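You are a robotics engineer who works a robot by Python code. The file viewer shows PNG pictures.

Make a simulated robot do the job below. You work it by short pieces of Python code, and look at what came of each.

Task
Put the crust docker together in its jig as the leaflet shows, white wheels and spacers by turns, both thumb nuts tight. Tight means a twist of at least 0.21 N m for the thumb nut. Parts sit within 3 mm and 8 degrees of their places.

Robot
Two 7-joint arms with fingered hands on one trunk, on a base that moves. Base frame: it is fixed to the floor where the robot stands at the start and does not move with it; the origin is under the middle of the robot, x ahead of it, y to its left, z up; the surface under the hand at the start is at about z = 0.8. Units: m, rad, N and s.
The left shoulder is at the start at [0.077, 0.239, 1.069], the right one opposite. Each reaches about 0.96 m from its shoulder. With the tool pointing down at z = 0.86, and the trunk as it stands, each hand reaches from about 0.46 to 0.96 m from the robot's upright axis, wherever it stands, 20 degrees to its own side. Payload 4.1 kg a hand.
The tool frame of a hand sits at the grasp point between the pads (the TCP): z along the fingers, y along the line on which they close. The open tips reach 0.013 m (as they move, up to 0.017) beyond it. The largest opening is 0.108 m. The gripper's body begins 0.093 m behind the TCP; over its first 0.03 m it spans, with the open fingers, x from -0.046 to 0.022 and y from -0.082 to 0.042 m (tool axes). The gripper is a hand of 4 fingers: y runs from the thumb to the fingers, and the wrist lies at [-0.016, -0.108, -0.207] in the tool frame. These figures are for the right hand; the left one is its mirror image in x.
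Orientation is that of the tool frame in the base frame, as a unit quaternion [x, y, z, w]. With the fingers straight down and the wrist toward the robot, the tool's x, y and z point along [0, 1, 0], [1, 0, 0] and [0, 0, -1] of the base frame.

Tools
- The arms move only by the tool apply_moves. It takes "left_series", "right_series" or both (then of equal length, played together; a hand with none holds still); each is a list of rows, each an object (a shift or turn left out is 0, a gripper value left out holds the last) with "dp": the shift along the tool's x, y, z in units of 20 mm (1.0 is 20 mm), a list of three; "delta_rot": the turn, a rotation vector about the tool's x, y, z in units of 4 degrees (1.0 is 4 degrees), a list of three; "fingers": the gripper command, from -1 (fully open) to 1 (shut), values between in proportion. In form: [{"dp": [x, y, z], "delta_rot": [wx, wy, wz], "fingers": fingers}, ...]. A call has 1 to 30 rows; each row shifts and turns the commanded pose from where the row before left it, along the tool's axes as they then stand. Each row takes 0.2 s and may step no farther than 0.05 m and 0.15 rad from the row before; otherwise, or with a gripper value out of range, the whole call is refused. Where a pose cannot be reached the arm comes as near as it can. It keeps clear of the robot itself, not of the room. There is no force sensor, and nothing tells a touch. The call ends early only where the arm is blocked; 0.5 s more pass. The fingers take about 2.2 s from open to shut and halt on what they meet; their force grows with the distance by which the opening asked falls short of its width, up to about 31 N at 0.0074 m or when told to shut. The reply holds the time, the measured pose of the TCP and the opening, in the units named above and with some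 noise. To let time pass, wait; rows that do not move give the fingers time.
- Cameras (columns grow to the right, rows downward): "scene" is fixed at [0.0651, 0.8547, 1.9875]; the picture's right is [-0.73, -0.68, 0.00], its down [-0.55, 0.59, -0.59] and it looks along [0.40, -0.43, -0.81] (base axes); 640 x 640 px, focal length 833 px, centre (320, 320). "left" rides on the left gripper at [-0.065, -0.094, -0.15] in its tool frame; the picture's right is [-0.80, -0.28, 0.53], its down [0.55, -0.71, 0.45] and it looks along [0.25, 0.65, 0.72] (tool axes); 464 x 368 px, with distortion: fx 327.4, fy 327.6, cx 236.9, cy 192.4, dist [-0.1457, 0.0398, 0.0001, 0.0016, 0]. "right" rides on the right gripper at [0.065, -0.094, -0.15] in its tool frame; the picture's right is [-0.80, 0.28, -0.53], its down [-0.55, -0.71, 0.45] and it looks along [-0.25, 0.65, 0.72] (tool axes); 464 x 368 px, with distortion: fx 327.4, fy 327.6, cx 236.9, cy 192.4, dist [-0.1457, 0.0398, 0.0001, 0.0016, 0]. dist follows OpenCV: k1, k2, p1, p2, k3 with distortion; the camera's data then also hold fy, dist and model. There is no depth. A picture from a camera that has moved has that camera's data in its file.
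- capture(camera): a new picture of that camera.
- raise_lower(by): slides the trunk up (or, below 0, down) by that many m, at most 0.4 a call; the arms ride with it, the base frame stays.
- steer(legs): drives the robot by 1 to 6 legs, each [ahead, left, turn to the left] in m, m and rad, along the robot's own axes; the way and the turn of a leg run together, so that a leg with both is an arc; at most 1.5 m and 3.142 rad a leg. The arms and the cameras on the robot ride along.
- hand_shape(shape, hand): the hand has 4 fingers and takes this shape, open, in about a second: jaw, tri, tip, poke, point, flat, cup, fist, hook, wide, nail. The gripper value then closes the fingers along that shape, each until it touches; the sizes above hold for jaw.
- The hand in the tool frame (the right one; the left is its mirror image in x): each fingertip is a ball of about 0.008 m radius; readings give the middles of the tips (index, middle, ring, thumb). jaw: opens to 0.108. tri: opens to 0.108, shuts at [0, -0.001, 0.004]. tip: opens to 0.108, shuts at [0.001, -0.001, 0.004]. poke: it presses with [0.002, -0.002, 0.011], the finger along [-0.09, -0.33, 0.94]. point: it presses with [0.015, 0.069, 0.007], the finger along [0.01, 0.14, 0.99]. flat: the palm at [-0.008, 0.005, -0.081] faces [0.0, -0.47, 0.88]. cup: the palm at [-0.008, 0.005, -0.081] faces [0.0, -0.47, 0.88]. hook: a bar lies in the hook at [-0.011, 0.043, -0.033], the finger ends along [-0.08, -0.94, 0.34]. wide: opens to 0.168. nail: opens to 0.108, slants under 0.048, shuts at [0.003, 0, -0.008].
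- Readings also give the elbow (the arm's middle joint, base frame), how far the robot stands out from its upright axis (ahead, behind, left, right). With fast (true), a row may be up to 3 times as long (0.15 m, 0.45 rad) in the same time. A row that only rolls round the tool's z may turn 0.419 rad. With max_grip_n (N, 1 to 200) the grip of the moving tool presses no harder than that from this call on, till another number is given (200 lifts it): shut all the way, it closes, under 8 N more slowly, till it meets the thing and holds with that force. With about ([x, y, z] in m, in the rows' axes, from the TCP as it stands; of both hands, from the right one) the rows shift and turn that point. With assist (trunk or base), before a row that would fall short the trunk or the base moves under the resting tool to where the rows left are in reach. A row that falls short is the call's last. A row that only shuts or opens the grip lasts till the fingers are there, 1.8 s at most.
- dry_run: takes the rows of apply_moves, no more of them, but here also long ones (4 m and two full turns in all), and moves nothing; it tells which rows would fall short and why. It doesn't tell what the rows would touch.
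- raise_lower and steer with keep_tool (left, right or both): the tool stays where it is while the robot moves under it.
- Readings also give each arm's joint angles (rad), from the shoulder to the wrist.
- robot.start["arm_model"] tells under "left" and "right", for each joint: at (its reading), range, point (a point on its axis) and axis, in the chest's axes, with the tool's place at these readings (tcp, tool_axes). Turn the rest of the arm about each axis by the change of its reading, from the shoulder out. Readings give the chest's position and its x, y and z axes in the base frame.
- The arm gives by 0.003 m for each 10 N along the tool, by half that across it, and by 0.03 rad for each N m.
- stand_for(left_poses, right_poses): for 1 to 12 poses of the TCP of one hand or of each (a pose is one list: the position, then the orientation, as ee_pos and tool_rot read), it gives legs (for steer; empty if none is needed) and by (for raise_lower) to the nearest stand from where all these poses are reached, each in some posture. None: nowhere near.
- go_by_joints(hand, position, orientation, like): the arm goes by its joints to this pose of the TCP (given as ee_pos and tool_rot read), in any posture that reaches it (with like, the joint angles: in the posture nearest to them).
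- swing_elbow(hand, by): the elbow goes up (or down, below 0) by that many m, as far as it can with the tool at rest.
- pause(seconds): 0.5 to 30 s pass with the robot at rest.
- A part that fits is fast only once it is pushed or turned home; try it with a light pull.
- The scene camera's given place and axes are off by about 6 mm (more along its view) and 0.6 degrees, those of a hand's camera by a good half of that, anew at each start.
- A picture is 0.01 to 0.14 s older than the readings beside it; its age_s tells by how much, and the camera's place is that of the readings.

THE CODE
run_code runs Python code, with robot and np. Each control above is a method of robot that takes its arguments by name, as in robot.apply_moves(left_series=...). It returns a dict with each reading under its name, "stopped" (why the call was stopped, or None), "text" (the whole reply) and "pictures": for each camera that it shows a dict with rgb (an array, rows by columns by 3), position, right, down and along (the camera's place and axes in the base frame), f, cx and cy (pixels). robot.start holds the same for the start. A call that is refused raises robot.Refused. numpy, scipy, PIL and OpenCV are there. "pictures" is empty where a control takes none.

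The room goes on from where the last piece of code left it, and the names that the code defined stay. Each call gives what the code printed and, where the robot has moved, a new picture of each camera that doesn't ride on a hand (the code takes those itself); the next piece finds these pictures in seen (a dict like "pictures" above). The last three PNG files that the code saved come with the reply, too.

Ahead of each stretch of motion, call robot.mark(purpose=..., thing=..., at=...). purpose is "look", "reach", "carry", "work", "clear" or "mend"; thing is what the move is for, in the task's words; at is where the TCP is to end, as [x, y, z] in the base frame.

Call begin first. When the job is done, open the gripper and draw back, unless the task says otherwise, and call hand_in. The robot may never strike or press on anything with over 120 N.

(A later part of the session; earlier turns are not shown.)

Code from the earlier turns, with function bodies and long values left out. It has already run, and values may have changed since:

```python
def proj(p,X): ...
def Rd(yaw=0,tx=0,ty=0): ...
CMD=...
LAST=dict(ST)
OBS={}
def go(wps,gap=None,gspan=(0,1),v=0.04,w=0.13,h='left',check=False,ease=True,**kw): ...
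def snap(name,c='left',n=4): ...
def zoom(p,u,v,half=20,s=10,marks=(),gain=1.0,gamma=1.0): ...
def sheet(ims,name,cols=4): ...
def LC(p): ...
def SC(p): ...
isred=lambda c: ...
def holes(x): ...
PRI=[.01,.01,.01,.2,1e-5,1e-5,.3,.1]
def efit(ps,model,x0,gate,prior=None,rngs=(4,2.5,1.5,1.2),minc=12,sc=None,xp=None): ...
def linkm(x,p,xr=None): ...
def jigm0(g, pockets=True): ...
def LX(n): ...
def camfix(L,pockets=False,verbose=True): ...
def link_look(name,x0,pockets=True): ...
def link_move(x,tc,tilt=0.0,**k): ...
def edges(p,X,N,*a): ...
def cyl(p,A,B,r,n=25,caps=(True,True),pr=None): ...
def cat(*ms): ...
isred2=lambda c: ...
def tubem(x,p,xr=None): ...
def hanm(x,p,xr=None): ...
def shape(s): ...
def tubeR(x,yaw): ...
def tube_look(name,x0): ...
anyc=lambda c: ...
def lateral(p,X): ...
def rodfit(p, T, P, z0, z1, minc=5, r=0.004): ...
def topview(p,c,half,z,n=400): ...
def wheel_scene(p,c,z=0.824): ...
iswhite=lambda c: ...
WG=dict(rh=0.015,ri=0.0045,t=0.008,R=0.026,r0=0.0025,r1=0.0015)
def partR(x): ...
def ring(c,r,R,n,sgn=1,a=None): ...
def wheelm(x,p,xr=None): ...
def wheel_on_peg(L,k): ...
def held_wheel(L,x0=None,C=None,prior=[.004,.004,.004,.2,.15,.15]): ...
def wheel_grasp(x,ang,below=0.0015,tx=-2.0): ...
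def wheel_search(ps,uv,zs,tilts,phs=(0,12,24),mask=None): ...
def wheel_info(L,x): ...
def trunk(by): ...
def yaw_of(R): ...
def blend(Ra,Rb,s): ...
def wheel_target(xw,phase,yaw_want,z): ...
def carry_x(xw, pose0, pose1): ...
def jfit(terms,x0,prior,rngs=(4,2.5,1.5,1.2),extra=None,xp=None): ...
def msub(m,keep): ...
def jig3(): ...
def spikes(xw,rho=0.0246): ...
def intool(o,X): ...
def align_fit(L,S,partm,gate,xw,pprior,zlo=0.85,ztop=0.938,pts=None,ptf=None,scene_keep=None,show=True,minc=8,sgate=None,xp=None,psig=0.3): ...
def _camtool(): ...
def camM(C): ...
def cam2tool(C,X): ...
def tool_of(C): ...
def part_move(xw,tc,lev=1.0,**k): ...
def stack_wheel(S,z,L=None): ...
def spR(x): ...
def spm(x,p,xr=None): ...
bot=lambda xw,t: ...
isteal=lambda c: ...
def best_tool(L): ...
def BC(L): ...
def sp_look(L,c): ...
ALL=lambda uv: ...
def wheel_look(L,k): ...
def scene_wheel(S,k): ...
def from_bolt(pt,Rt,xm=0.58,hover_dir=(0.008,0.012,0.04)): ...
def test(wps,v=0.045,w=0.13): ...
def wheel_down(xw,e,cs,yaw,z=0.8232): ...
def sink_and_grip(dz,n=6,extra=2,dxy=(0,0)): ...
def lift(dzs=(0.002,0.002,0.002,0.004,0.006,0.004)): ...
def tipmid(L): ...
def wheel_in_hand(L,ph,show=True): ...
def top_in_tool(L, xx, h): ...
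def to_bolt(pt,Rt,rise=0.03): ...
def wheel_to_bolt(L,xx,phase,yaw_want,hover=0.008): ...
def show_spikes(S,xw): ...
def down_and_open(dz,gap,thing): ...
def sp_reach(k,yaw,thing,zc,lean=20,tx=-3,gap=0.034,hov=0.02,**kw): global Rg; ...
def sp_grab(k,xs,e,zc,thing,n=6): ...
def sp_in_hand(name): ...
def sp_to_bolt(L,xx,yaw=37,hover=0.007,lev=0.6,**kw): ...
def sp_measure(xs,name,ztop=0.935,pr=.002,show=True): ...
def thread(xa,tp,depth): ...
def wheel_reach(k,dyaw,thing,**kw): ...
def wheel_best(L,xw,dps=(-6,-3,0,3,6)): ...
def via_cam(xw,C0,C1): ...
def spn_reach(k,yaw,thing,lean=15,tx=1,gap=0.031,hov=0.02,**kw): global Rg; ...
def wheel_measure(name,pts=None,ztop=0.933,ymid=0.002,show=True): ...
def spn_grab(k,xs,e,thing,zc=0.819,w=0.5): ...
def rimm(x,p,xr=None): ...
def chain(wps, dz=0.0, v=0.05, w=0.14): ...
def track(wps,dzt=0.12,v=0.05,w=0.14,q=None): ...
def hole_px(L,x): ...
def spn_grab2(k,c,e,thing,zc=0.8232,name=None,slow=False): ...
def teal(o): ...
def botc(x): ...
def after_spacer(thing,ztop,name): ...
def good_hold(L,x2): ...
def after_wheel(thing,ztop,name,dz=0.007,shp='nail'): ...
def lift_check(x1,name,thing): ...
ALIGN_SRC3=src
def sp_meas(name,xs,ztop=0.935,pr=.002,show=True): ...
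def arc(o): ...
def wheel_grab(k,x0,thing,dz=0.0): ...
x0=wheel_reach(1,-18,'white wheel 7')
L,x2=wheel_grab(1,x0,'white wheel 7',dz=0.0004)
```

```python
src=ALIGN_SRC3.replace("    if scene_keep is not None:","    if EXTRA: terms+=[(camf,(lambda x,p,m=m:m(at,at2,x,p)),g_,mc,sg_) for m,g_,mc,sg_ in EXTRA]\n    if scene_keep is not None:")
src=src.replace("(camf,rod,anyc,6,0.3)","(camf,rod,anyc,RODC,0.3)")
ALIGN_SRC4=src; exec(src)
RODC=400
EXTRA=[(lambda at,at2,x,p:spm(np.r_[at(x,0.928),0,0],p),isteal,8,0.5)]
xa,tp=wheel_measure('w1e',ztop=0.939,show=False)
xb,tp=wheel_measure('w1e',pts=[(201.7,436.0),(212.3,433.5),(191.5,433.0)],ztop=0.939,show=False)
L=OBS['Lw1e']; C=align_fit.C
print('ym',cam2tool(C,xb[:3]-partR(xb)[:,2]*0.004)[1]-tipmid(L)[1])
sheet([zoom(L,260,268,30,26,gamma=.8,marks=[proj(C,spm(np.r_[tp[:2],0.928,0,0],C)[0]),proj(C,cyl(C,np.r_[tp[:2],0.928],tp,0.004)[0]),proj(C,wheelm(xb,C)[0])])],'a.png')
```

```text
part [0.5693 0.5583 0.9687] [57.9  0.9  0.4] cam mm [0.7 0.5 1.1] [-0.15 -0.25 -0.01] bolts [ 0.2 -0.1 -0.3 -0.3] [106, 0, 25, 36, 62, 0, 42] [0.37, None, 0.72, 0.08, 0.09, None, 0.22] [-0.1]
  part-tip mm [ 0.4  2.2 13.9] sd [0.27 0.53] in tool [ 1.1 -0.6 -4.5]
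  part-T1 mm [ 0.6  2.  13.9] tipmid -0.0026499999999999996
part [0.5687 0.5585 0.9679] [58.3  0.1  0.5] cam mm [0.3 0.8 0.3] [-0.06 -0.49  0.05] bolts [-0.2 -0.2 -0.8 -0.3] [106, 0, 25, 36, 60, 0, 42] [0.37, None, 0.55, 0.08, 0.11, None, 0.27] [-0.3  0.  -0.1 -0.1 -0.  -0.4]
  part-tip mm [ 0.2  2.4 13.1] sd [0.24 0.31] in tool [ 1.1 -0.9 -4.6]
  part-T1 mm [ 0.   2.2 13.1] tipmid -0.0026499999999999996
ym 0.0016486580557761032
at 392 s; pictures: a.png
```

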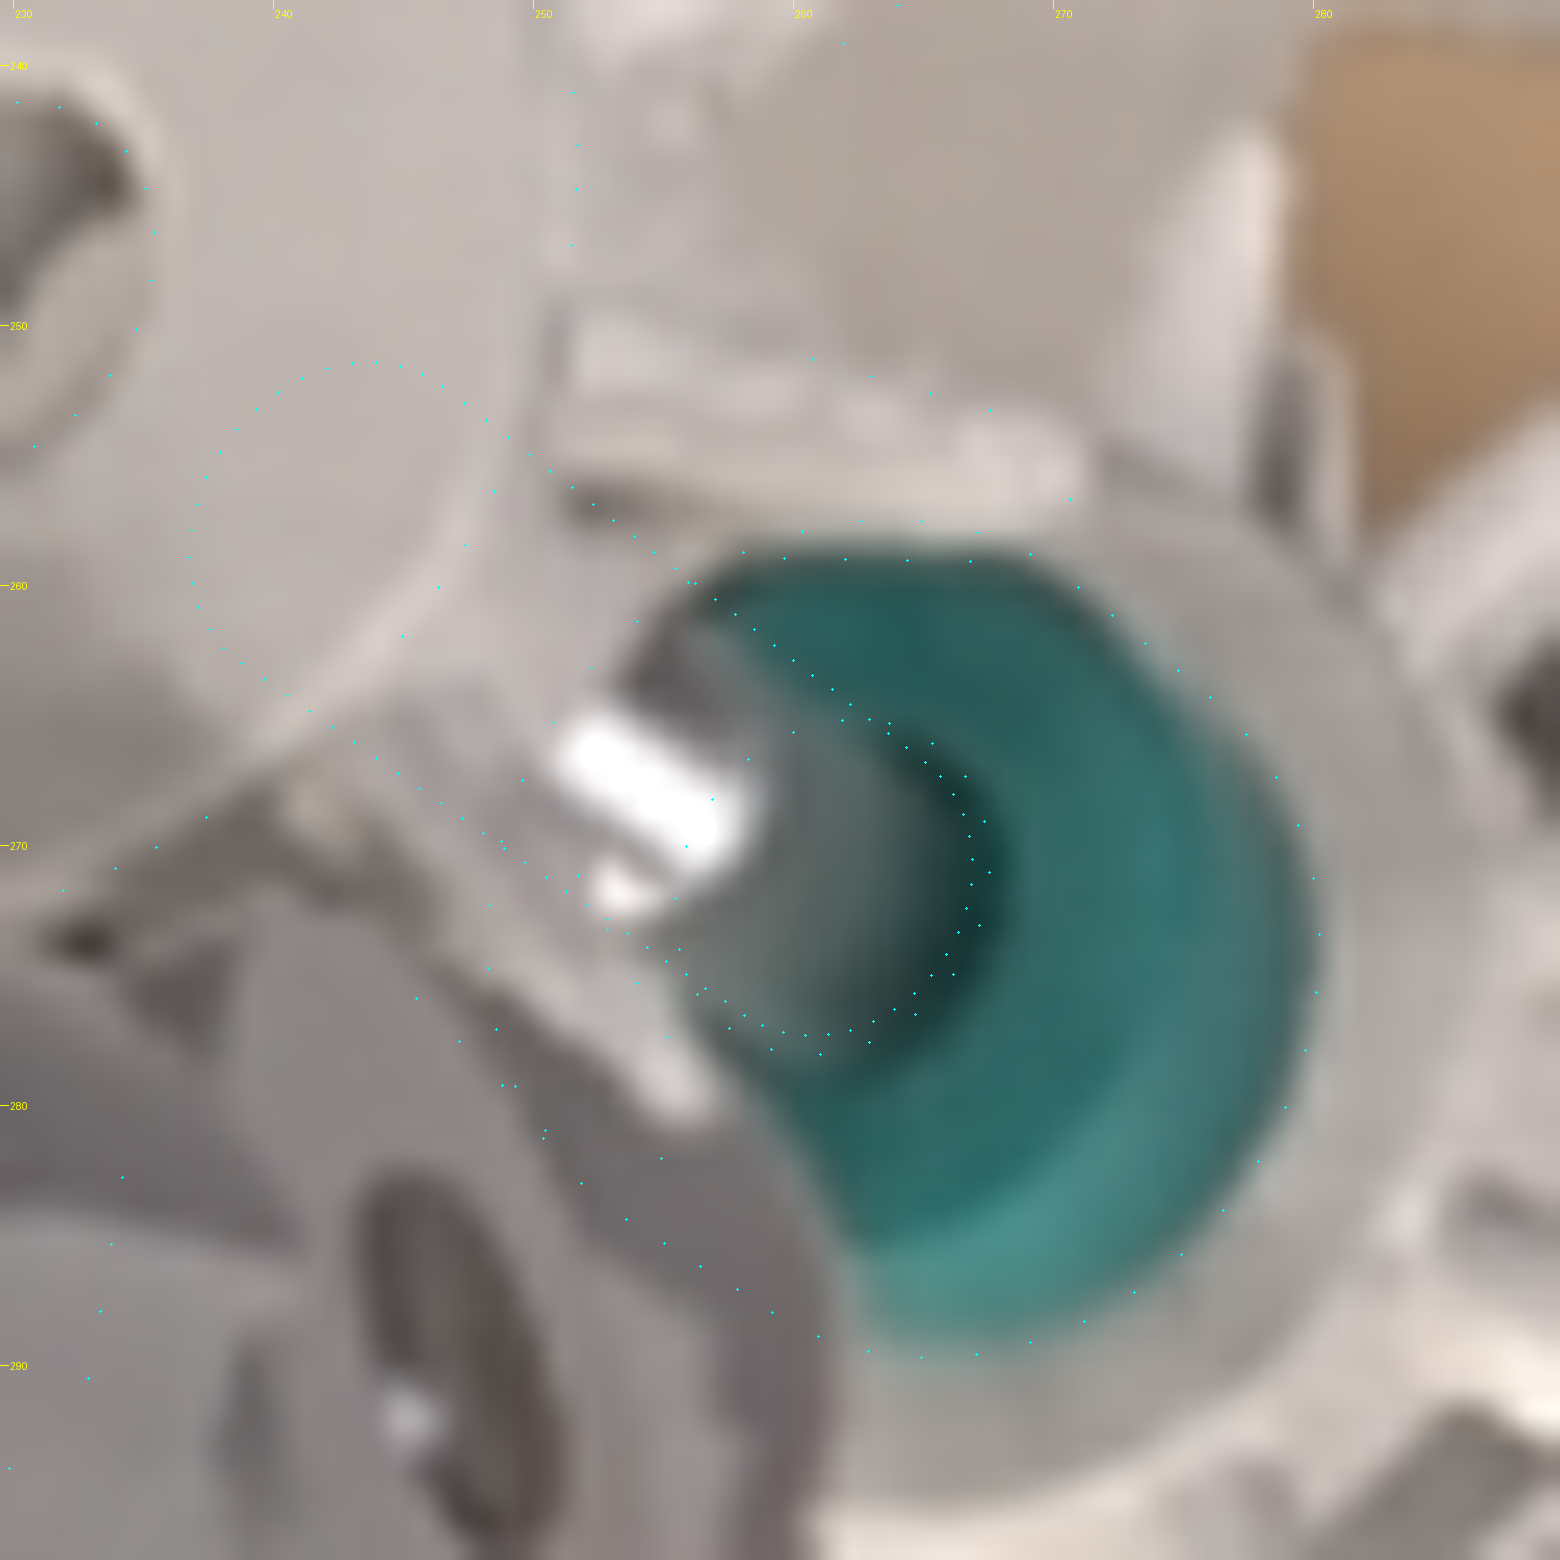

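```python
xm_=0.5*(xa+xb)
xx=part_move(xm_,tp+[0,0,WG['t']+0.002],lev=0.0,v=0.005)
xa,tp=wheel_measure('w1f',ymid=0.0018,ztop=0.939)
```

```text
t 392.6 left pos [0.5699 0.554  0.9595] err mm [ 0.2 -0.2 -0. ] rot err deg [ 0.12 -0.01  0.21] gap 0.0291 stopped None
part [0.5693 0.5554 0.9646] [58.   0.4  0.6] cam mm [ 1.  -0.5  0.3] [-0.2  -0.2  -0.05] bolts [ 0.1 -0.1 -0.3 -0.5] [105, 0, 27, 36, 61, 0, 29] [0.38, None, 0.42, 0.18, 0.1, None, 0.28] [-0.1]
  part-tip mm [ 0.5 -0.8  9.8] sd [0.33 0.55] in tool [ 1.1 -0.8 -4.6]
  part-T1 mm [ 0.6 -0.9  9.8] tipmid -0.0026499999999999996
[[203.0, 435.4], [213.7, 432.8], [193.1, 432.0], [221.2, 425.3]]
at 393 s; pictures: scene, a.png, b.png
```

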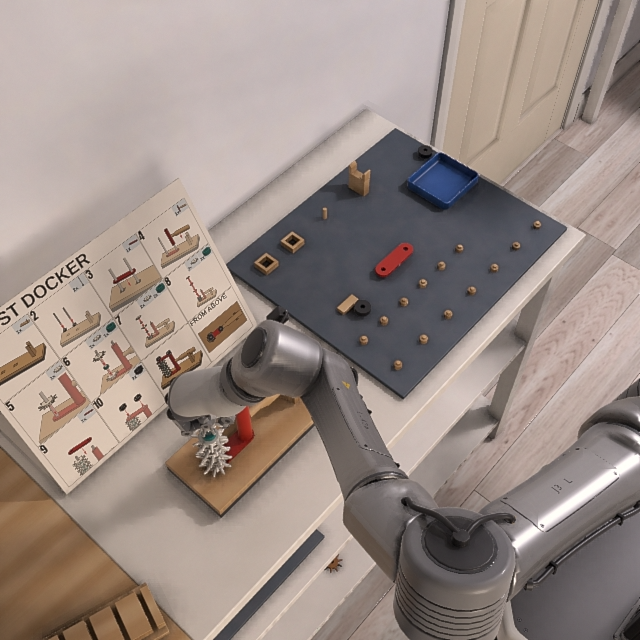

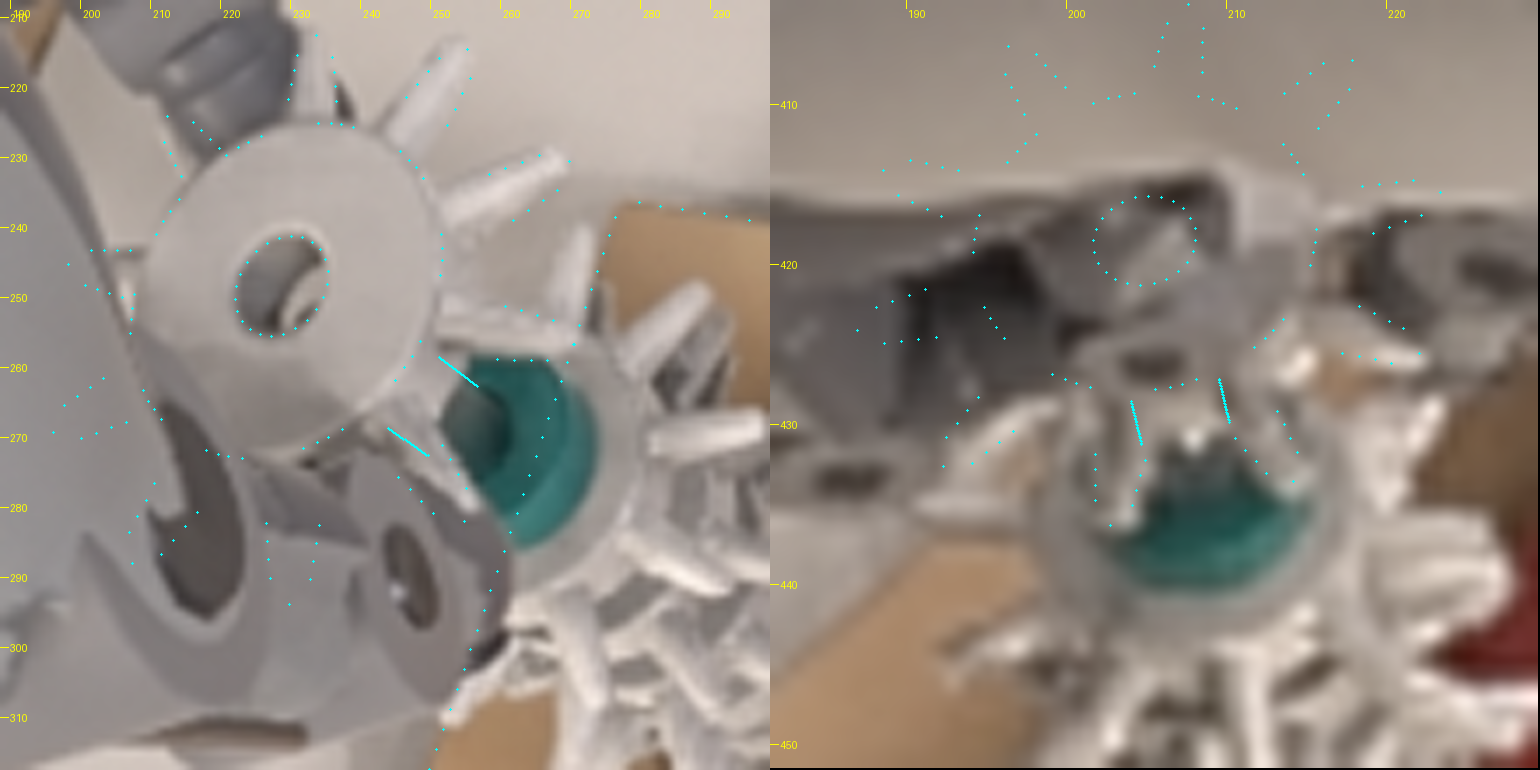

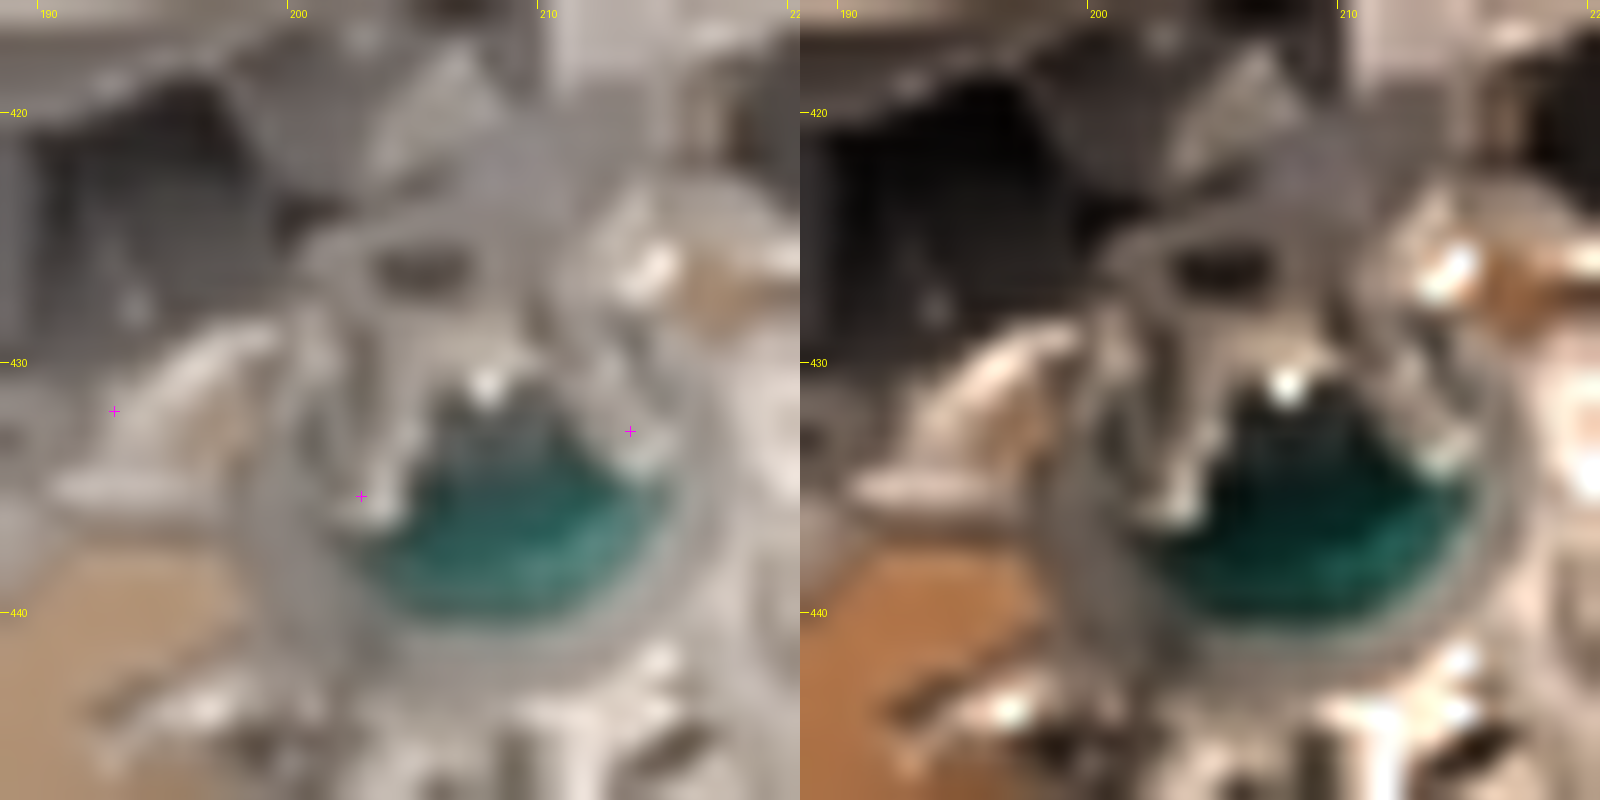

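```python
xb,tp=wheel_measure('w1f',pts=[(203.5,435.9),(214.1,433.4),(193.4,432.7)],ztop=0.939,show=False)
print('ym',cam2tool(align_fit.C,xb[:3]-partR(xb)[:,2]*0.004)[1]-tipmid(OBS['Lw1f'])[1])
xm_=0.5*(xa+xb); print((xm_[:3]-tp)*1e3)
if np.linalg.norm((xm_-np.r_[tp,0,0,0])[:2])<0.0014:
    xx=thread(xm_,xm_[:3]+0.8*(tp-xm_[:3]),0.015)
    L=snap('Lw1g'); S=snap('Sw1g','scene'); x3=wheel_in_hand(L,np.degrees(xx[3]))
    sheet([zoom(S,208,430,30,13,gamma=.8),zoom(L,245,255,55,7,gamma=.8)],'b.png')
```

```text
part [0.5688 0.5555 0.9641] [58.4  0.2  0.4] cam mm [ 0.7 -0.2 -0.5] [-0.15 -0.4  -0.01] bolts [-0.1 -0.1 -0.7 -0.4] [104, 0, 25, 36, 60, 0, 27] [0.38, None, 0.33, 0.15, 0.11, None, 0.15] [-0.2 -0.  -0.1 -0.2 -0.  -0.2]
  part-tip mm [ 0.2 -0.7  9.3] sd [0.28 0.32] in tool [ 1.  -1.  -4.9]
  part-T1 mm [ 0.1 -0.8  9.3] tipmid -0.0026499999999999996
ym 0.0014973864192788233
[ 0.4596 -0.7523  9.538 ]
t 393.9 left pos [0.5685 0.5564 0.9438] err mm [-0.8  1.6 -0.7] rot err deg [ 0.12 -0.01  0.21] gap 0.0291 stopped None
  tips [0.0004, 0.0204, 0.0039] [0.0015, -0.0257, 0.0026]
held [0.5677 0.556  0.949 ] [59.3  0.4  2.5] 0.3 [90] mid in tool [ 1.3 -1.  -1.1] tipmid [ 1.  -2.6  3.2] normal in tool [-0.09  0.05 -0.99]
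at 394 s; pictures: scene, b.png
```

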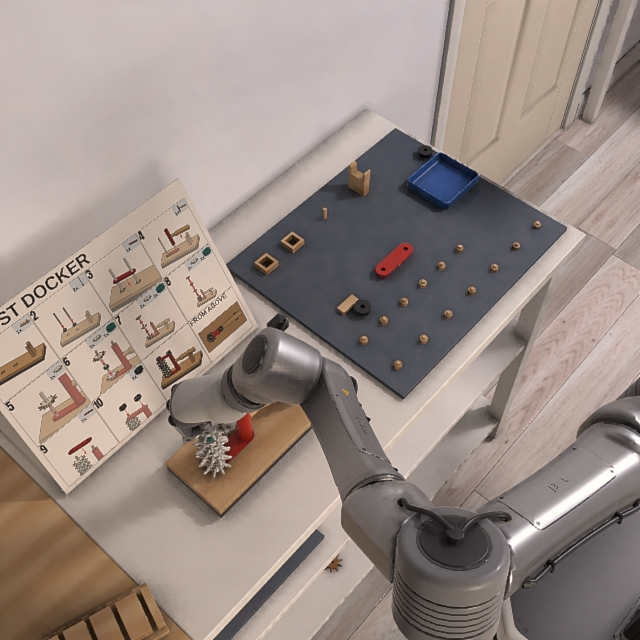

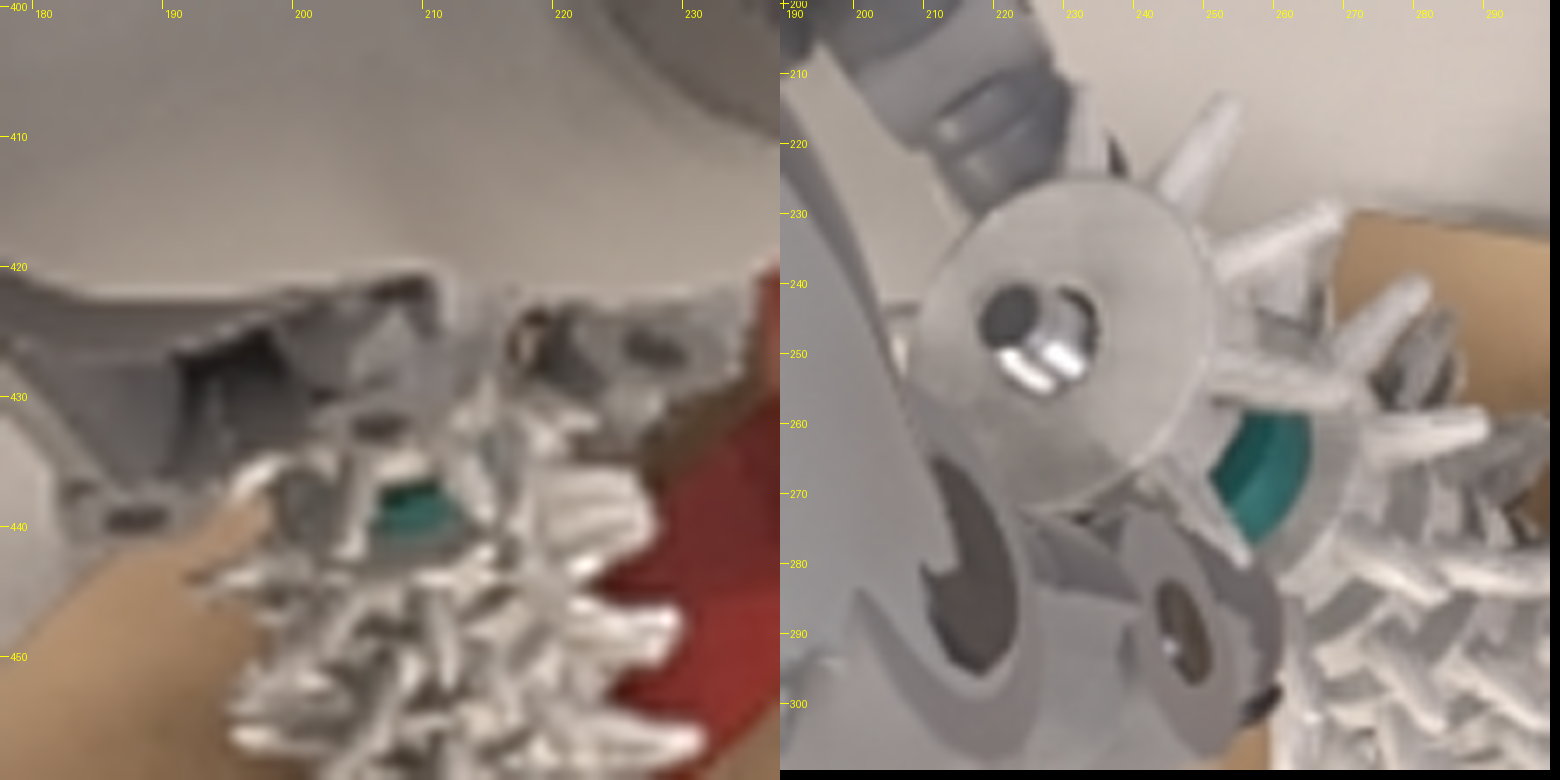

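```python
after_wheel('white wheel 7',0.935,'w1i')
lk=np.array([0.6322,0.0525,0.8256]); ims=[]
for k,o in OBS.items():
    if o.get('cam')=='left' and len(ims)<40:
        C=LC(o); d=(lk-C['position'])@C['along']
        if 0.08<d<0.33:
            u=proj(C,lk)
            if 30<u[0]<434 and 30<u[1]<338 and np.linalg.norm(np.cross(lk-C['position'],C['along']))/d<0.8: print(k,u.round(0),round(d,3),C['position'].round(2))
```

```text
t 394.6 left pos [0.5704 0.5555 0.9367] err mm [ 1.1  0.7 -0.8] rot err deg [ 0.12 -0.01  0.21] gap 0.0291 stopped None
t 395.5 left pos [0.57   0.5554 0.9369] err mm [ 0.7  0.6 -0.6] rot err deg [ 0.12 -0.01  0.21] gap 0.1001 stopped None
stack wheel [0.5681 0.5567 0.9339] 24.2 (0.34, [68])
L21 [335. 235.] 0.255 [0.51 0.03 1.07]
L22 [392. 244.] 0.143 [0.57 0.07 0.97]
L23 [392. 246.] 0.145 [0.57 0.07 0.98]
L24 [386. 243.] 0.146 [0.57 0.07 0.98]
L25 [389. 246.] 0.153 [0.57 0.07 0.98]
L26 [370. 205.] 0.159 [0.55 0.08 0.98]
L27 [374. 217.] 0.167 [0.56 0.07 0.99]
L28 [364. 197.] 0.15 [0.55 0.07 0.97]
L29 [364. 197.] 0.151 [0.55 0.07 0.97]
L30 [380. 220.] 0.173 [0.55 0.08 1.  ]
Ls1 [291. 125.] 0.222 [ 0.46 -0.02  0.97]
Ls2 [267. 109.] 0.21 [ 0.46 -0.01  0.94]
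Ls3 [281. 118.] 0.217 [ 0.46 -0.01  0.96]
Lw6a [249.  80.] 0.3 [0.37 0.1  1.  ]
Lw6b [240.  62.] 0.285 [0.37 0.11 0.98]
Lw6c [241.  63.] 0.285 [0.37 0.11 0.98]
Lw6d [252.  76.] 0.299 [0.37 0.11 0.99]
Lsp4a [282. 153.] 0.214 [ 0.57 -0.11  0.96]
Lsp4b [285. 147.] 0.209 [ 0.57 -0.1   0.96]
Lw5a [247.  98.] 0.283 [ 0.39 -0.    0.99]
Lw5b [236.  82.] 0.273 [ 0.39 -0.01  0.98]
Lw5d [249.  98.] 0.286 [ 0.39 -0.    1.  ]
Lw4a [158. 162.] 0.311 [ 0.38 -0.05  0.99]
Lw4b [147. 152.] 0.299 [ 0.38 -0.05  0.98]
Lw4d [161. 163.] 0.313 [ 0.38 -0.05  1.  ]
Lw3a [ 93. 250.] 0.308 [ 0.37 -0.09  0.99]
Lw3b [ 77. 240.] 0.297 [ 0.37 -0.09  0.98]
Lw3d [ 93. 250.] 0.31 [ 0.37 -0.09  0.99]
Lsp3a [286. 202.] 0.193 [ 0.66 -0.08  0.97]
Lsp3ng [263. 190.] 0.178 [ 0.65 -0.08  0.95]
Lsp3nm [264. 189.] 0.179 [ 0.65 -0.08  0.95]
Lsp3o [274. 193.] 0.182 [ 0.65 -0.08  0.95]
Lsp3p [300. 208.] 0.199 [ 0.65 -0.08  0.98]
at 396 s; pictures: scene, b.png
```

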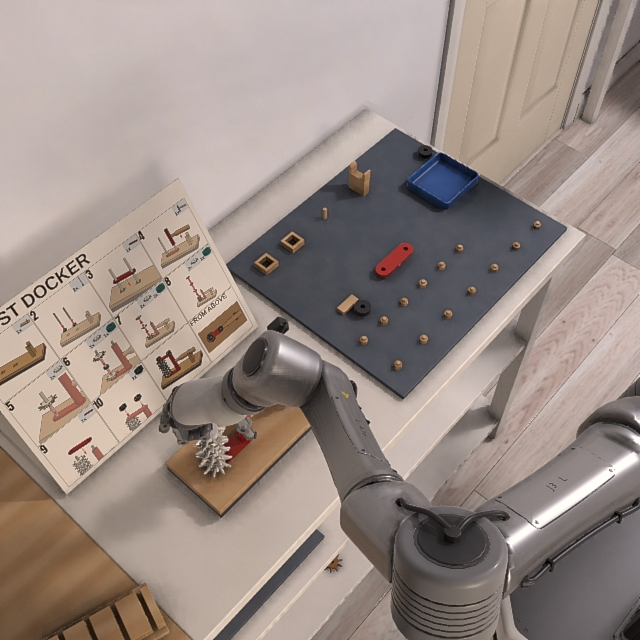

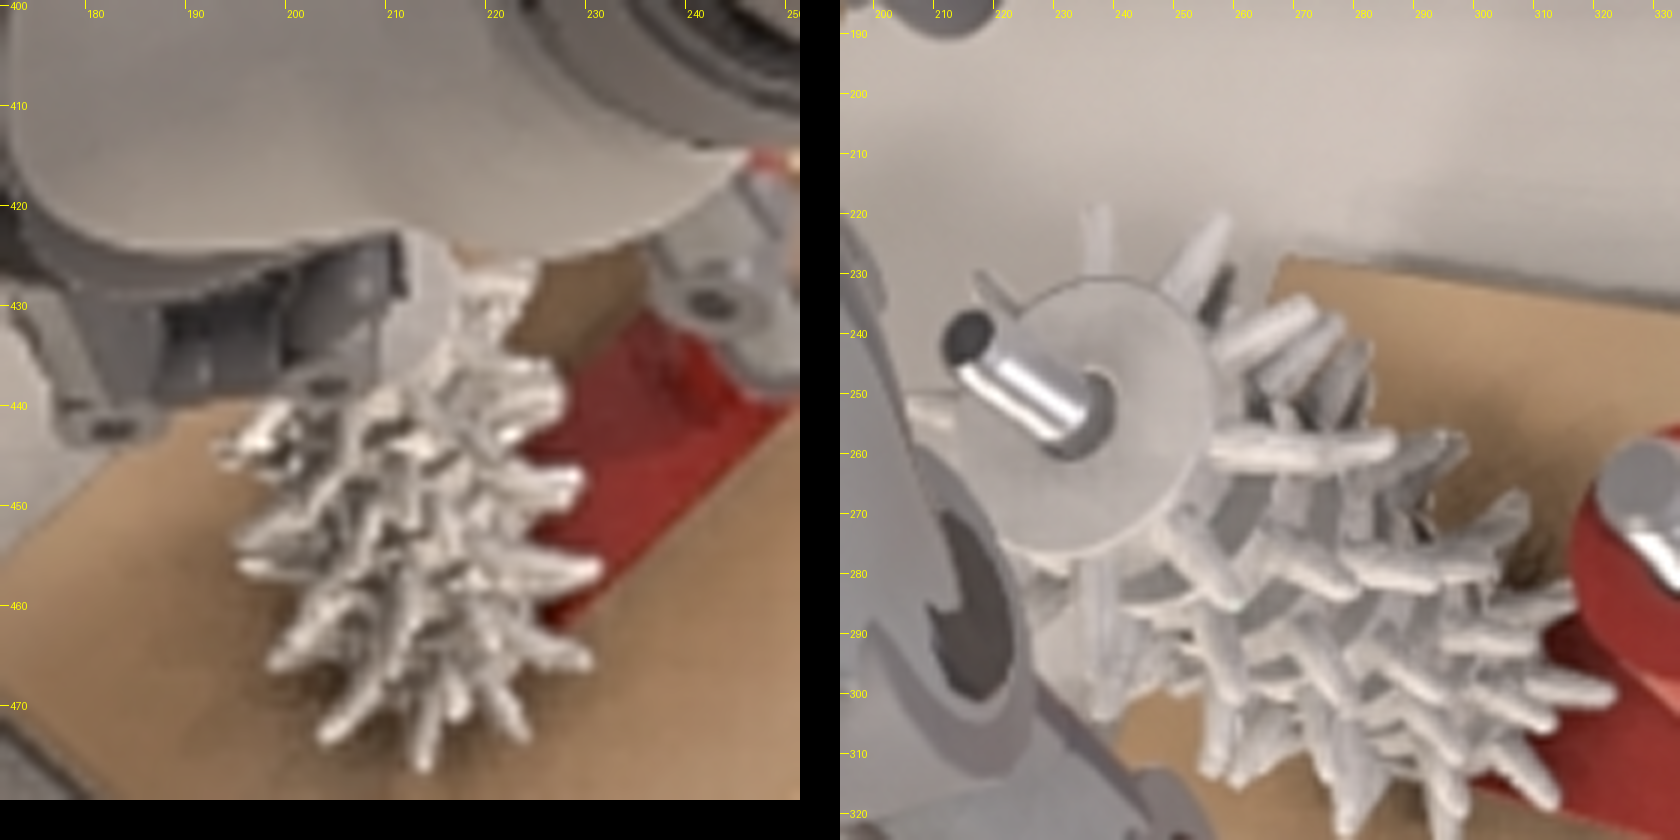

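```python
ims=[]
for k in ['Lsp4a','Lsp3a','Lw5d','Ls3','L22','L28']:
    o=OBS[k]; u=proj(LC(o),lk); ims.append(zoom(o,*u,75,4,gamma=.7))
sheet(ims,'a.png',cols=3)
for k in OBS:
    if k[0]=='L' and k[1:].isdigit() and 20<=int(k[1:])<=40:
        o=OBS[k]; r=o['rd']; print(k,np.round(o['cmd'][0],4),round(yaw_of(o['cmd'][1]),1),np.round(o['cmd'][1][:,2],2),r['left_finger_gap'],r['left_fingertips'][0],r['left_fingertips'][3])
print([k for k in OBS if k[0]=='L'])
```

```text
L20 [0.562 0.492 0.985] -5.0 [ 0.  0. -1.] 0.036 [-0.0093, 0.025, 0.0043] [0.0021, -0.0268, 0.0021]
L21 [0.615 0.1   0.91 ] 0.0 [ 0.  0. -1.] 0.0487 [-0.0102, 0.0324, 0.0046] [0.0024, -0.0328, 0.0031]
L22 [0.6874 0.1203 0.8232] -8.2 [ 0.04 -0.01 -1.  ] 0.0397 [-0.0103, 0.0274, 0.0043] [0.0021, -0.0276, 0.0031]
L23 [0.6874 0.1203 0.8232] -8.2 [ 0.04 -0.01 -1.  ] 0.0175 [-0.0097, 0.0107, 0.0042] [-0.0002, -0.0154, 0.002]
L24 [0.686  0.1207 0.8192] -8.2 [ 0.04 -0.01 -1.  ] 0.0417 [-0.0099, 0.0268, 0.0041] [0.0018, -0.0294, 0.0035]
L25 [0.684  0.1207 0.833 ] -8.2 [ 0.04 -0.01 -1.  ] 0.0447 [-0.0098, 0.0314, 0.0038] [0.0034, -0.032, 0.0023]
L26 [0.667  0.1257 0.8175] -9.0 [ 0.04 -0.01 -1.  ] 0.042 [-0.0101, 0.0294, 0.0036] [0.0023, -0.03, 0.0031]
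L27 [0.6672 0.1257 0.834 ] -9.0 [-0. -0. -1.] 0.0368 [-0.0011, 0.0256, -0.0078] [0.001, -0.0256, -0.0088]
L28 [0.6675 0.1258 0.8118] -9.0 [ 0.  0. -1.] 0.0387 [-0.0007, 0.0266, -0.0088] [0.0008, -0.0276, -0.0086]
L29 [0.6675 0.1258 0.8118] -9.0 [ 0.  0. -1.] 0.0231 [-0.0025, 0.0176, -0.0079] [0.0005, -0.0205, -0.0092]
L30 [0.6675 0.1258 0.8438] -9.0 [ 0.  0. -1.] 0.0225 [-0.0025, 0.0176, -0.0079] [0.0005, -0.0205, -0.0092]
L31 [0.571  0.5222 0.9685] 1.5 [ 0.02 -0.1  -0.99] 0.0225 [-0.0025, 0.0176, -0.0079] [0.0007, -0.0184, -0.0094]
L32 [0.5681 0.5239 0.9595] 2.1 [ 0.01 -0.14 -0.99] 0.0225 [-0.0025, 0.0176, -0.0079] [0.0007, -0.0184, -0.0094]
L33 [0.5681 0.5235 0.9465] 2.1 [ 0.01 -0.14 -0.99] 0.0225 [-0.0025, 0.0176, -0.0079] [0.0007, -0.0184, -0.0094]
L34 [0.5681 0.5237 0.9795] 2.1 [ 0.01 -0.14 -0.99] 0.0421 [-0.0009, 0.0289, -0.0077] [0.0012, -0.0288, -0.0089]
L35 [ 0.804  -0.0077  0.917 ] 1.3 [ 0.04  0.   -1.  ] 0.0451 [-0.0106, 0.031, 0.0041] [0.004, -0.0313, 0.0032]
L36 [ 0.804  -0.0077  0.867 ] 1.3 [ 0.04  0.   -1.  ] 0.02 [-0.0088, 0.0168, 0.0047] [0.0017, -0.0203, 0.0032]
L37 [ 0.804  -0.0077  0.907 ] 1.3 [ 0.04  0.   -1.  ] 0.0193 [-0.0105, 0.016, 0.004] [0.0017, -0.0203, 0.0032]
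L38 [0.5729 0.4278 1.0211] 0.9 [ 0.01  0.   -1.  ] 0.0188 [-0.0099, 0.0157, 0.0039] [0.0017, -0.0203, 0.0032]
L39 [0.5704 0.4275 1.0121] 0.9 [-0.01  0.01 -1.  ] 0.0188 [-0.0099, 0.0157, 0.0039] [0.0017, -0.0203, 0.0032]
L40 [0.5702 0.4282 0.9961] 0.9 [-0.01  0.01 -1.  ] 0.0188 [-0.0099, 0.0157, 0.0039] [0.0017, -0.0203, 0.0032]
['L0', 'L1', 'L2', 'L3', 'L4', 'L5', 'L6', 'L7', 'L8', 'L9', 'L10', 'L11', 'L12', 'L13', 'L14', 'L15', 'L16', 'L17', 'L18', 'L19', 'L20', 'L21', 'L22', 'L23', 'L24', 'L25', 'L26', 'L27', 'L28', 'L29', 'L30', 'L31', 'L32', 'L33', 'L34', 'L35', 'L36', 'L37', 'L38', 'L39', 'L40', 'L41', 'L42', 'L43', 'L44', 'L45', 'L46', 'L47', 'L48', 'L49', 'L50', 'L51', 'L52', 'L53', 'L54', 'L55', 'L56', 'Lc0', 'Lc1', 'Lc2', 'Lc3', 'Lc4', 'Lc5', 'Ls1', 'Ls2', 'Ls3', 'Ls4', 'Ls5', 'Ls6', 'Ls7', 'Lw6a', 'Lw6b', 'Lw6c', 'Lw6d', 'Lw6e', 'Lw6f', 'Lw6g', 'Lw6h', 'Lsp4a', 'Lsp4b', 'Lsp4c', 'Lsp4d', 'Lsp4e', 'Lw5a', 'Lw5b', 'Lw5d', 'Lw5e', 'Lw5f', 'Lw5g', 'Lw5h', 'Lw5i', 'Lsp1a', 'Lsp1g', 'Lsp1b', 'Lsp1c', 'Lsp1d', 'Lsp1e', 'Lsp1f', 'Lw4a', 'Lw4b', 'Lw4d', 'Lw4e', 'Lw4f', 'Lw4g', 'Lw4i', 'Lsp2a', 'Lsp2g', 'Lsp2b', 'Lsp2c', 'Lsp2d', 'Lrim', 'Lrim2', 'Lsp2h', 'Lsp2i', 'Lsp2j', 'Lsp2k', 'Lsp2l', 'Lsp2ng', 'Lsp2nm', 'Lsp2o', 'Lsp2p', 'Lsp2q', 'Lsp2r', 'Lsp2s', 'Lsp2t', 'Lw3a', 'Lw3b', 'Lw3d', 'Lw3e', 'Lw3f', 'Lw3g', 'Lw3i', 'Lsp3a', 'Lsp3ng', 'Lsp3nm', 'Lsp3o', 'Lsp3p', 'Lsp3q', 'Lsp3r', 'Lsp3s', 'Lsp3t', 'Lw2a', 'Lw2b', 'Lw2d', 'Lw2e', 'Lw2f', 'Lw2g', 'Lw2i', 'Lsp5h', 'Lsp5a', 'Lsp5g', 'Lsp5m', 'Lsp5o', 'Lsp5p', 'Lsp5q', 'Lsp5r', 'Lsp5s', 'Lsp5t', 'Lw1a', 'Lw1b', 'Lw1d', 'Lw1e', 'Lw1f', 'Lw1g', 'Lw1i']
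at 396 s; pictures: a.png
```

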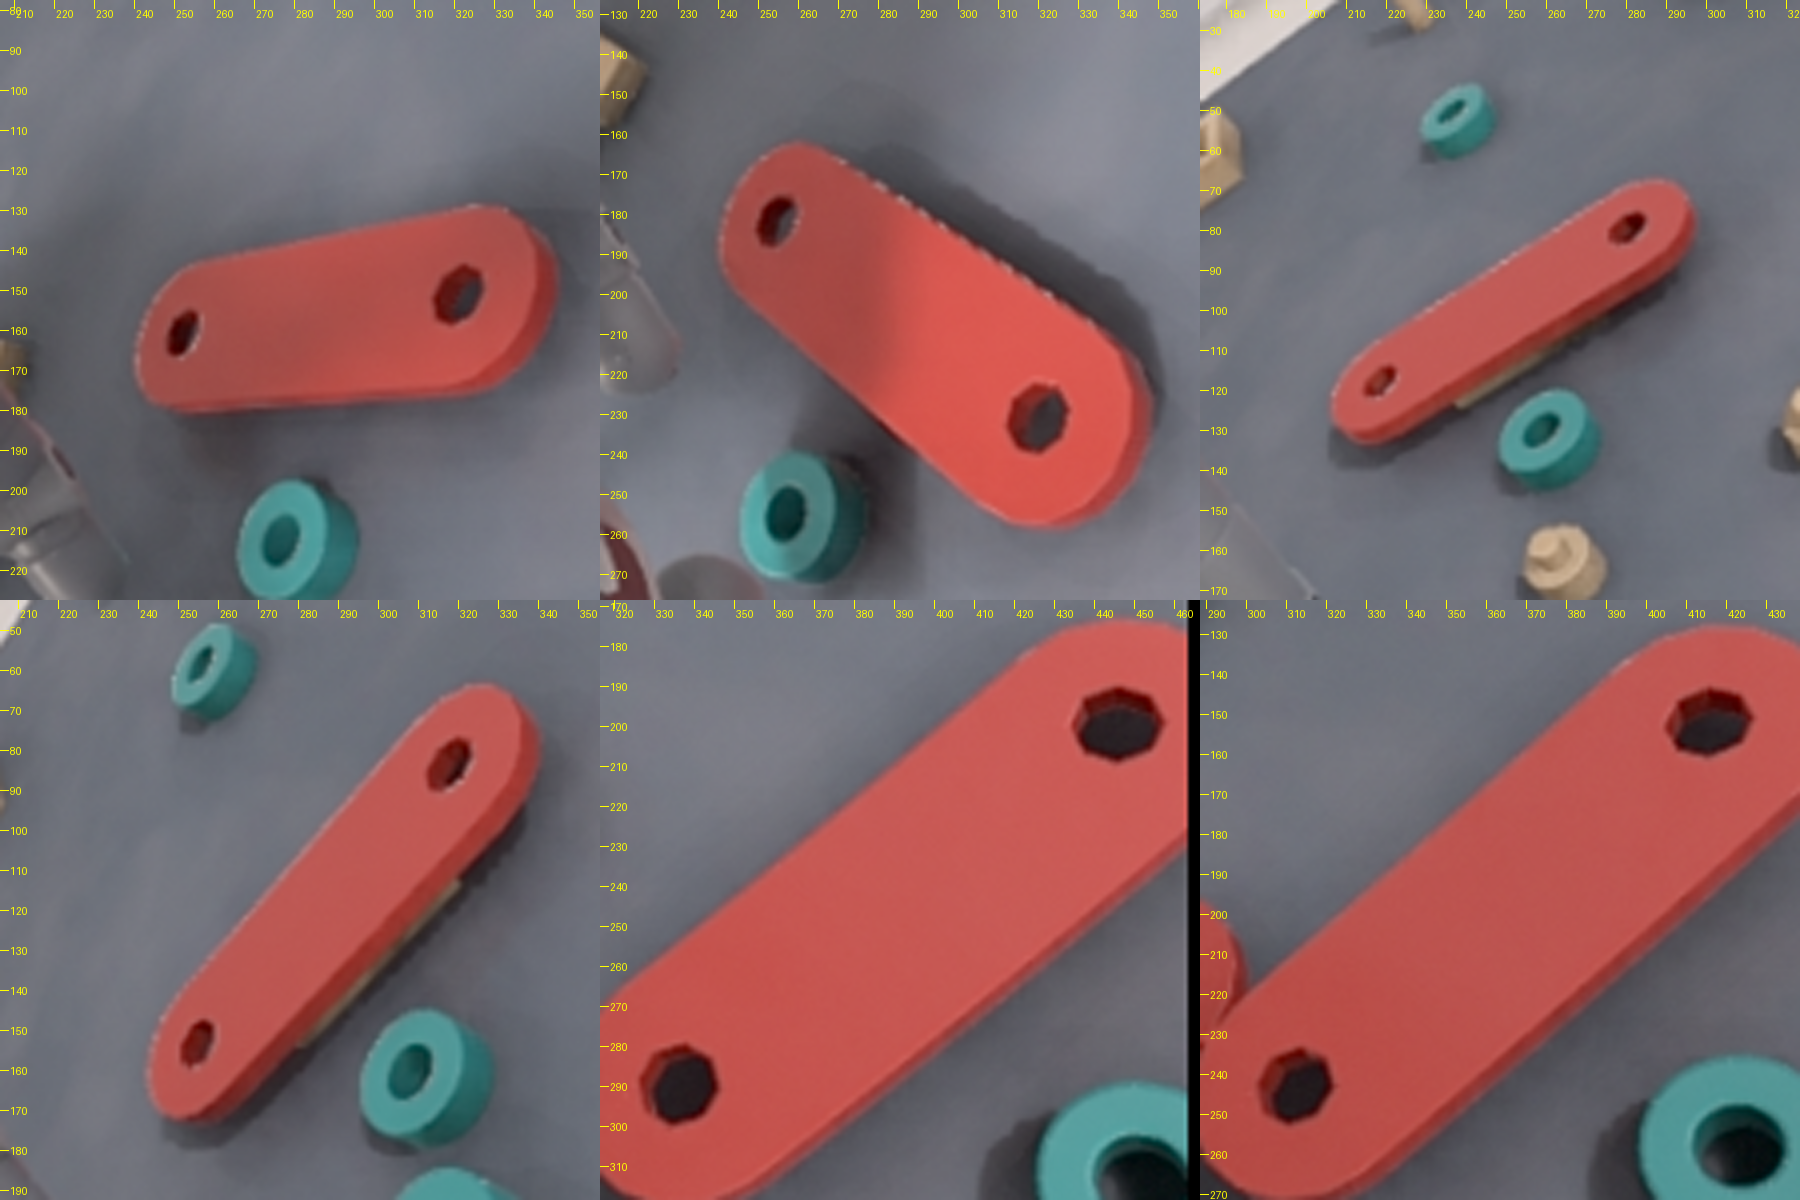

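```python
print(PRI)
ims=[]
for k,z in [('L28',0.8165),('L29',0.8165),('L30',0.8485)]:
    o=OBS[k]; C=BC(o); edges.inner=True
    x=efit([C],linkm,np.r_[0.6675,0.1258,z,np.radians(-9),0.014,0.0045,0,0],isred,prior=PRI,rngs=(6,4,2,1.2,1.2))
    print(k,x.round(4),np.degrees(x[[3,6,7]]).round(1),efit.rms,efit.n,'in tool',(cam2tool(C,x[:3])*1e3).round(1),'cmd-best',((o['cmd'][0]-best_tool(o)[0])*1e3).round(1),proj(C,np.array(holes(x))).round(1).tolist())
    ims.append(zoom(o,245,245,60,5,gamma=.7,marks=[proj(C,linkm(x,C)[0])]))
sheet(ims,'a.png')
edges.inner=True
xl=efit([SC(OBS['Sall6']),BC(OBS['Lsp3a']),BC(OBS['Lsp4a']),BC(OBS['L28']),BC(OBS['Lw5d'])],linkm,np.r_[lk,np.radians(1.1),0.014,0.0045,0,0],isred,prior=PRI); print(xl.round(4),np.degrees(xl[[3,6,7]]),efit.rms,efit.n)
S=snap('Slk0','scene',n=6)
x=efit([SC(S)],linkm,xl,isred,prior=[.003,.003,1e-5,.1,1e-6,1e-6,1e-4,1e-4]); print('scene now',x.round(4),np.degrees(x[3]),efit.rms,efit.n)
```

```text
[0.01, 0.01, 0.01, 0.2, 1e-05, 1e-05, 0.3, 0.1]
L28 [ 0.6803  0.1266  0.8019 -0.1556  0.014   0.0045  0.0059 -0.0051] [-8.9  0.3 -0.3] 0.15 [81] in tool [ 3.9 11.9  9.7] cmd-best [-0.4  1.1  0.2] [[193.7, 266.2], [274.2, 215.0]]
L29 [ 0.6784  0.1269  0.8021 -0.2168  0.014   0.0045 -0.0173  0.0145] [-12.4  -1.    0.8] 0.22 [68] in tool [ 3.8 10.3 10.4] cmd-best [-0.1  0.9 -0.7] [[195.2, 266.2], [276.3, 219.2]]
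L30 [ 0.6673  0.1271  0.8472 -0.1542  0.014   0.0045  0.1163 -0.0102] [-8.8  6.7 -0.6] 0.17 [80] in tool [ 0.9 -0.7 -3.4] cmd-best [-0.4 -0.3 -0.1] [[184.9, 273.2], [278.6, 222.2]]
[0.6308 0.0526 0.8255 0.01   0.0135 0.0045 0.0046 0.0459] [0.5745 0.265  2.6292] 0.35 [146, 143, 123, 87, 85]
scene now [0.6306 0.0542 0.8255 0.0164 0.0135 0.0045 0.0046 0.0459] 0.9407364490364876 0.19 [155]
at 396 s; pictures: a.png
```

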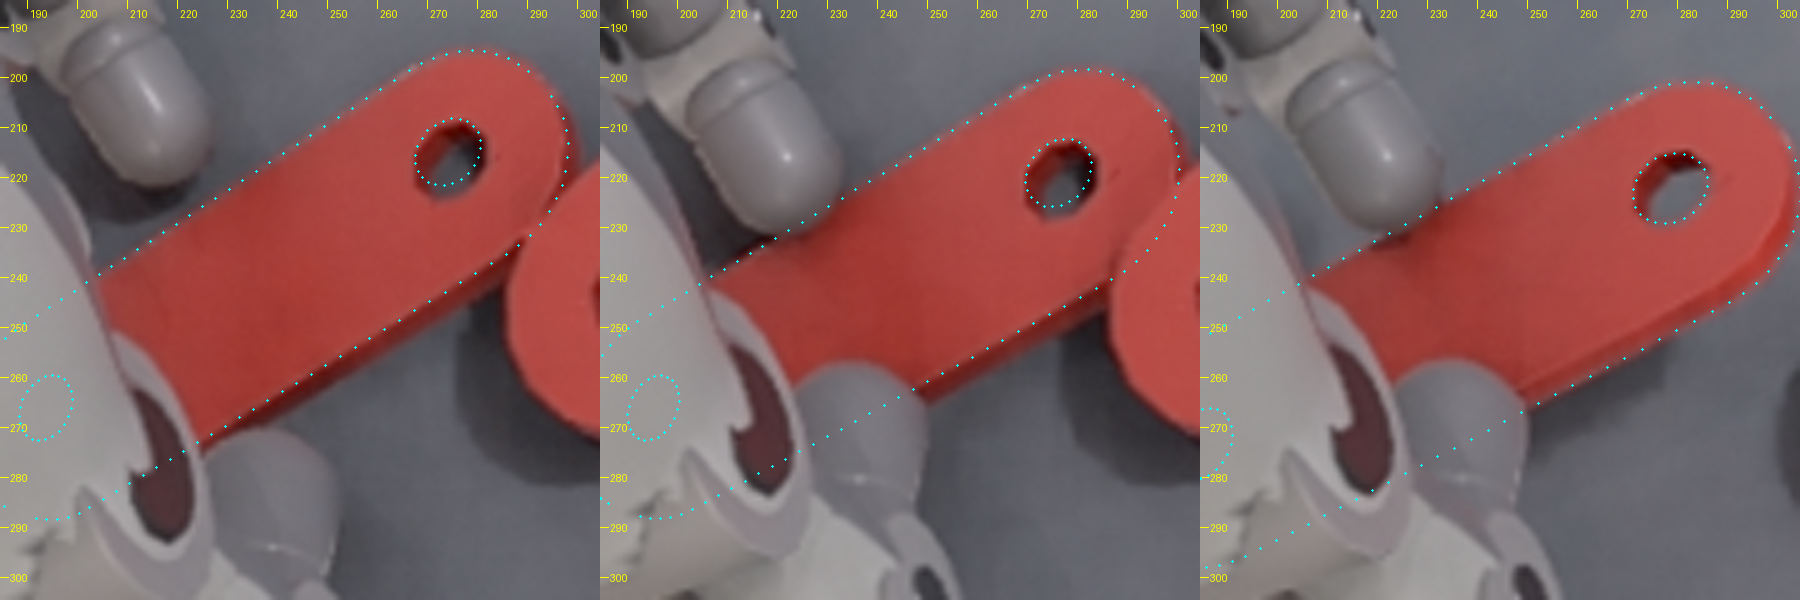

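```python
robot.mark(purpose='reach',thing='top link',at=[0.631,0.053,0.821])
Rg=Rd(1.0,0,0); pg=np.array([0.6305,0.0535+0.0005,0.821])
go(from_bolt(pg+[0,0,0.024],Rg),gap=0.038,gspan=(0.3,0.9),v=0.045,w=0.13,check=True,max_grip_n=30)
L=snap('Llk2a'); S=snap('Slk2a','scene'); C=BC(L); edges.inner=True
xl=efit([C,SC(S),SC(OBS['Slk0'])],linkm,np.r_[0.631,0.0535,0.8255,np.radians(1),0.014,0.0045,0,0],isred,prior=[.005,.005,.003,.1,1e-6,1e-6,.01,.01],rngs=(5,3,2,1.2)); e=L['cmd'][0]-best_tool(L)[0]
print(xl.round(4),np.degrees(xl[[3,6,7]]),efit.rms,efit.n,'cmd-best',(e*1e3).round(1),LAST['left_fingertips'])
xh=efit([C],linkm,xl,isred,prior=[.005,.005,1e-5,.1,1e-6,1e-6,.001,.001]); print('hand',xh.round(4),np.degrees(xh[3]),efit.rms,efit.n)
sheet([zoom(L,265,255,70,6,gamma=.8,marks=[proj(C,linkm(xh,C)[0])]),zoom(S,395,260,35,12,marks=[proj(SC(S),linkm(xl,SC(S))[0])])],'a.png')
```

```text
t 400.4 left pos [0.6332 0.0541 0.8452] err mm [2.7 0.1 0.2] rot err deg [ 0.08 -0.24  0.3 ] gap 0.0377 stopped None
[0.6303 0.0547 0.8266 0.0385 0.014  0.0045 0.0262 0.1685] [2.208  1.5016 9.657 ] 0.22 [75, 0, 152] cmd-best [-1.8 -0.3 -0.2] [[-0.0011, 0.0262, -0.007], [0.0083, -0.004, -0.0511], [0.0263, -0.0065, -0.0596], [0.0015, -0.0273, -0.0089]]
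hand [0.6302 0.0549 0.8266 0.0432 0.014  0.0045 0.0262 0.1685] 2.4741165519202943 0.09 [74]
at 400 s; pictures: scene, a.png
```

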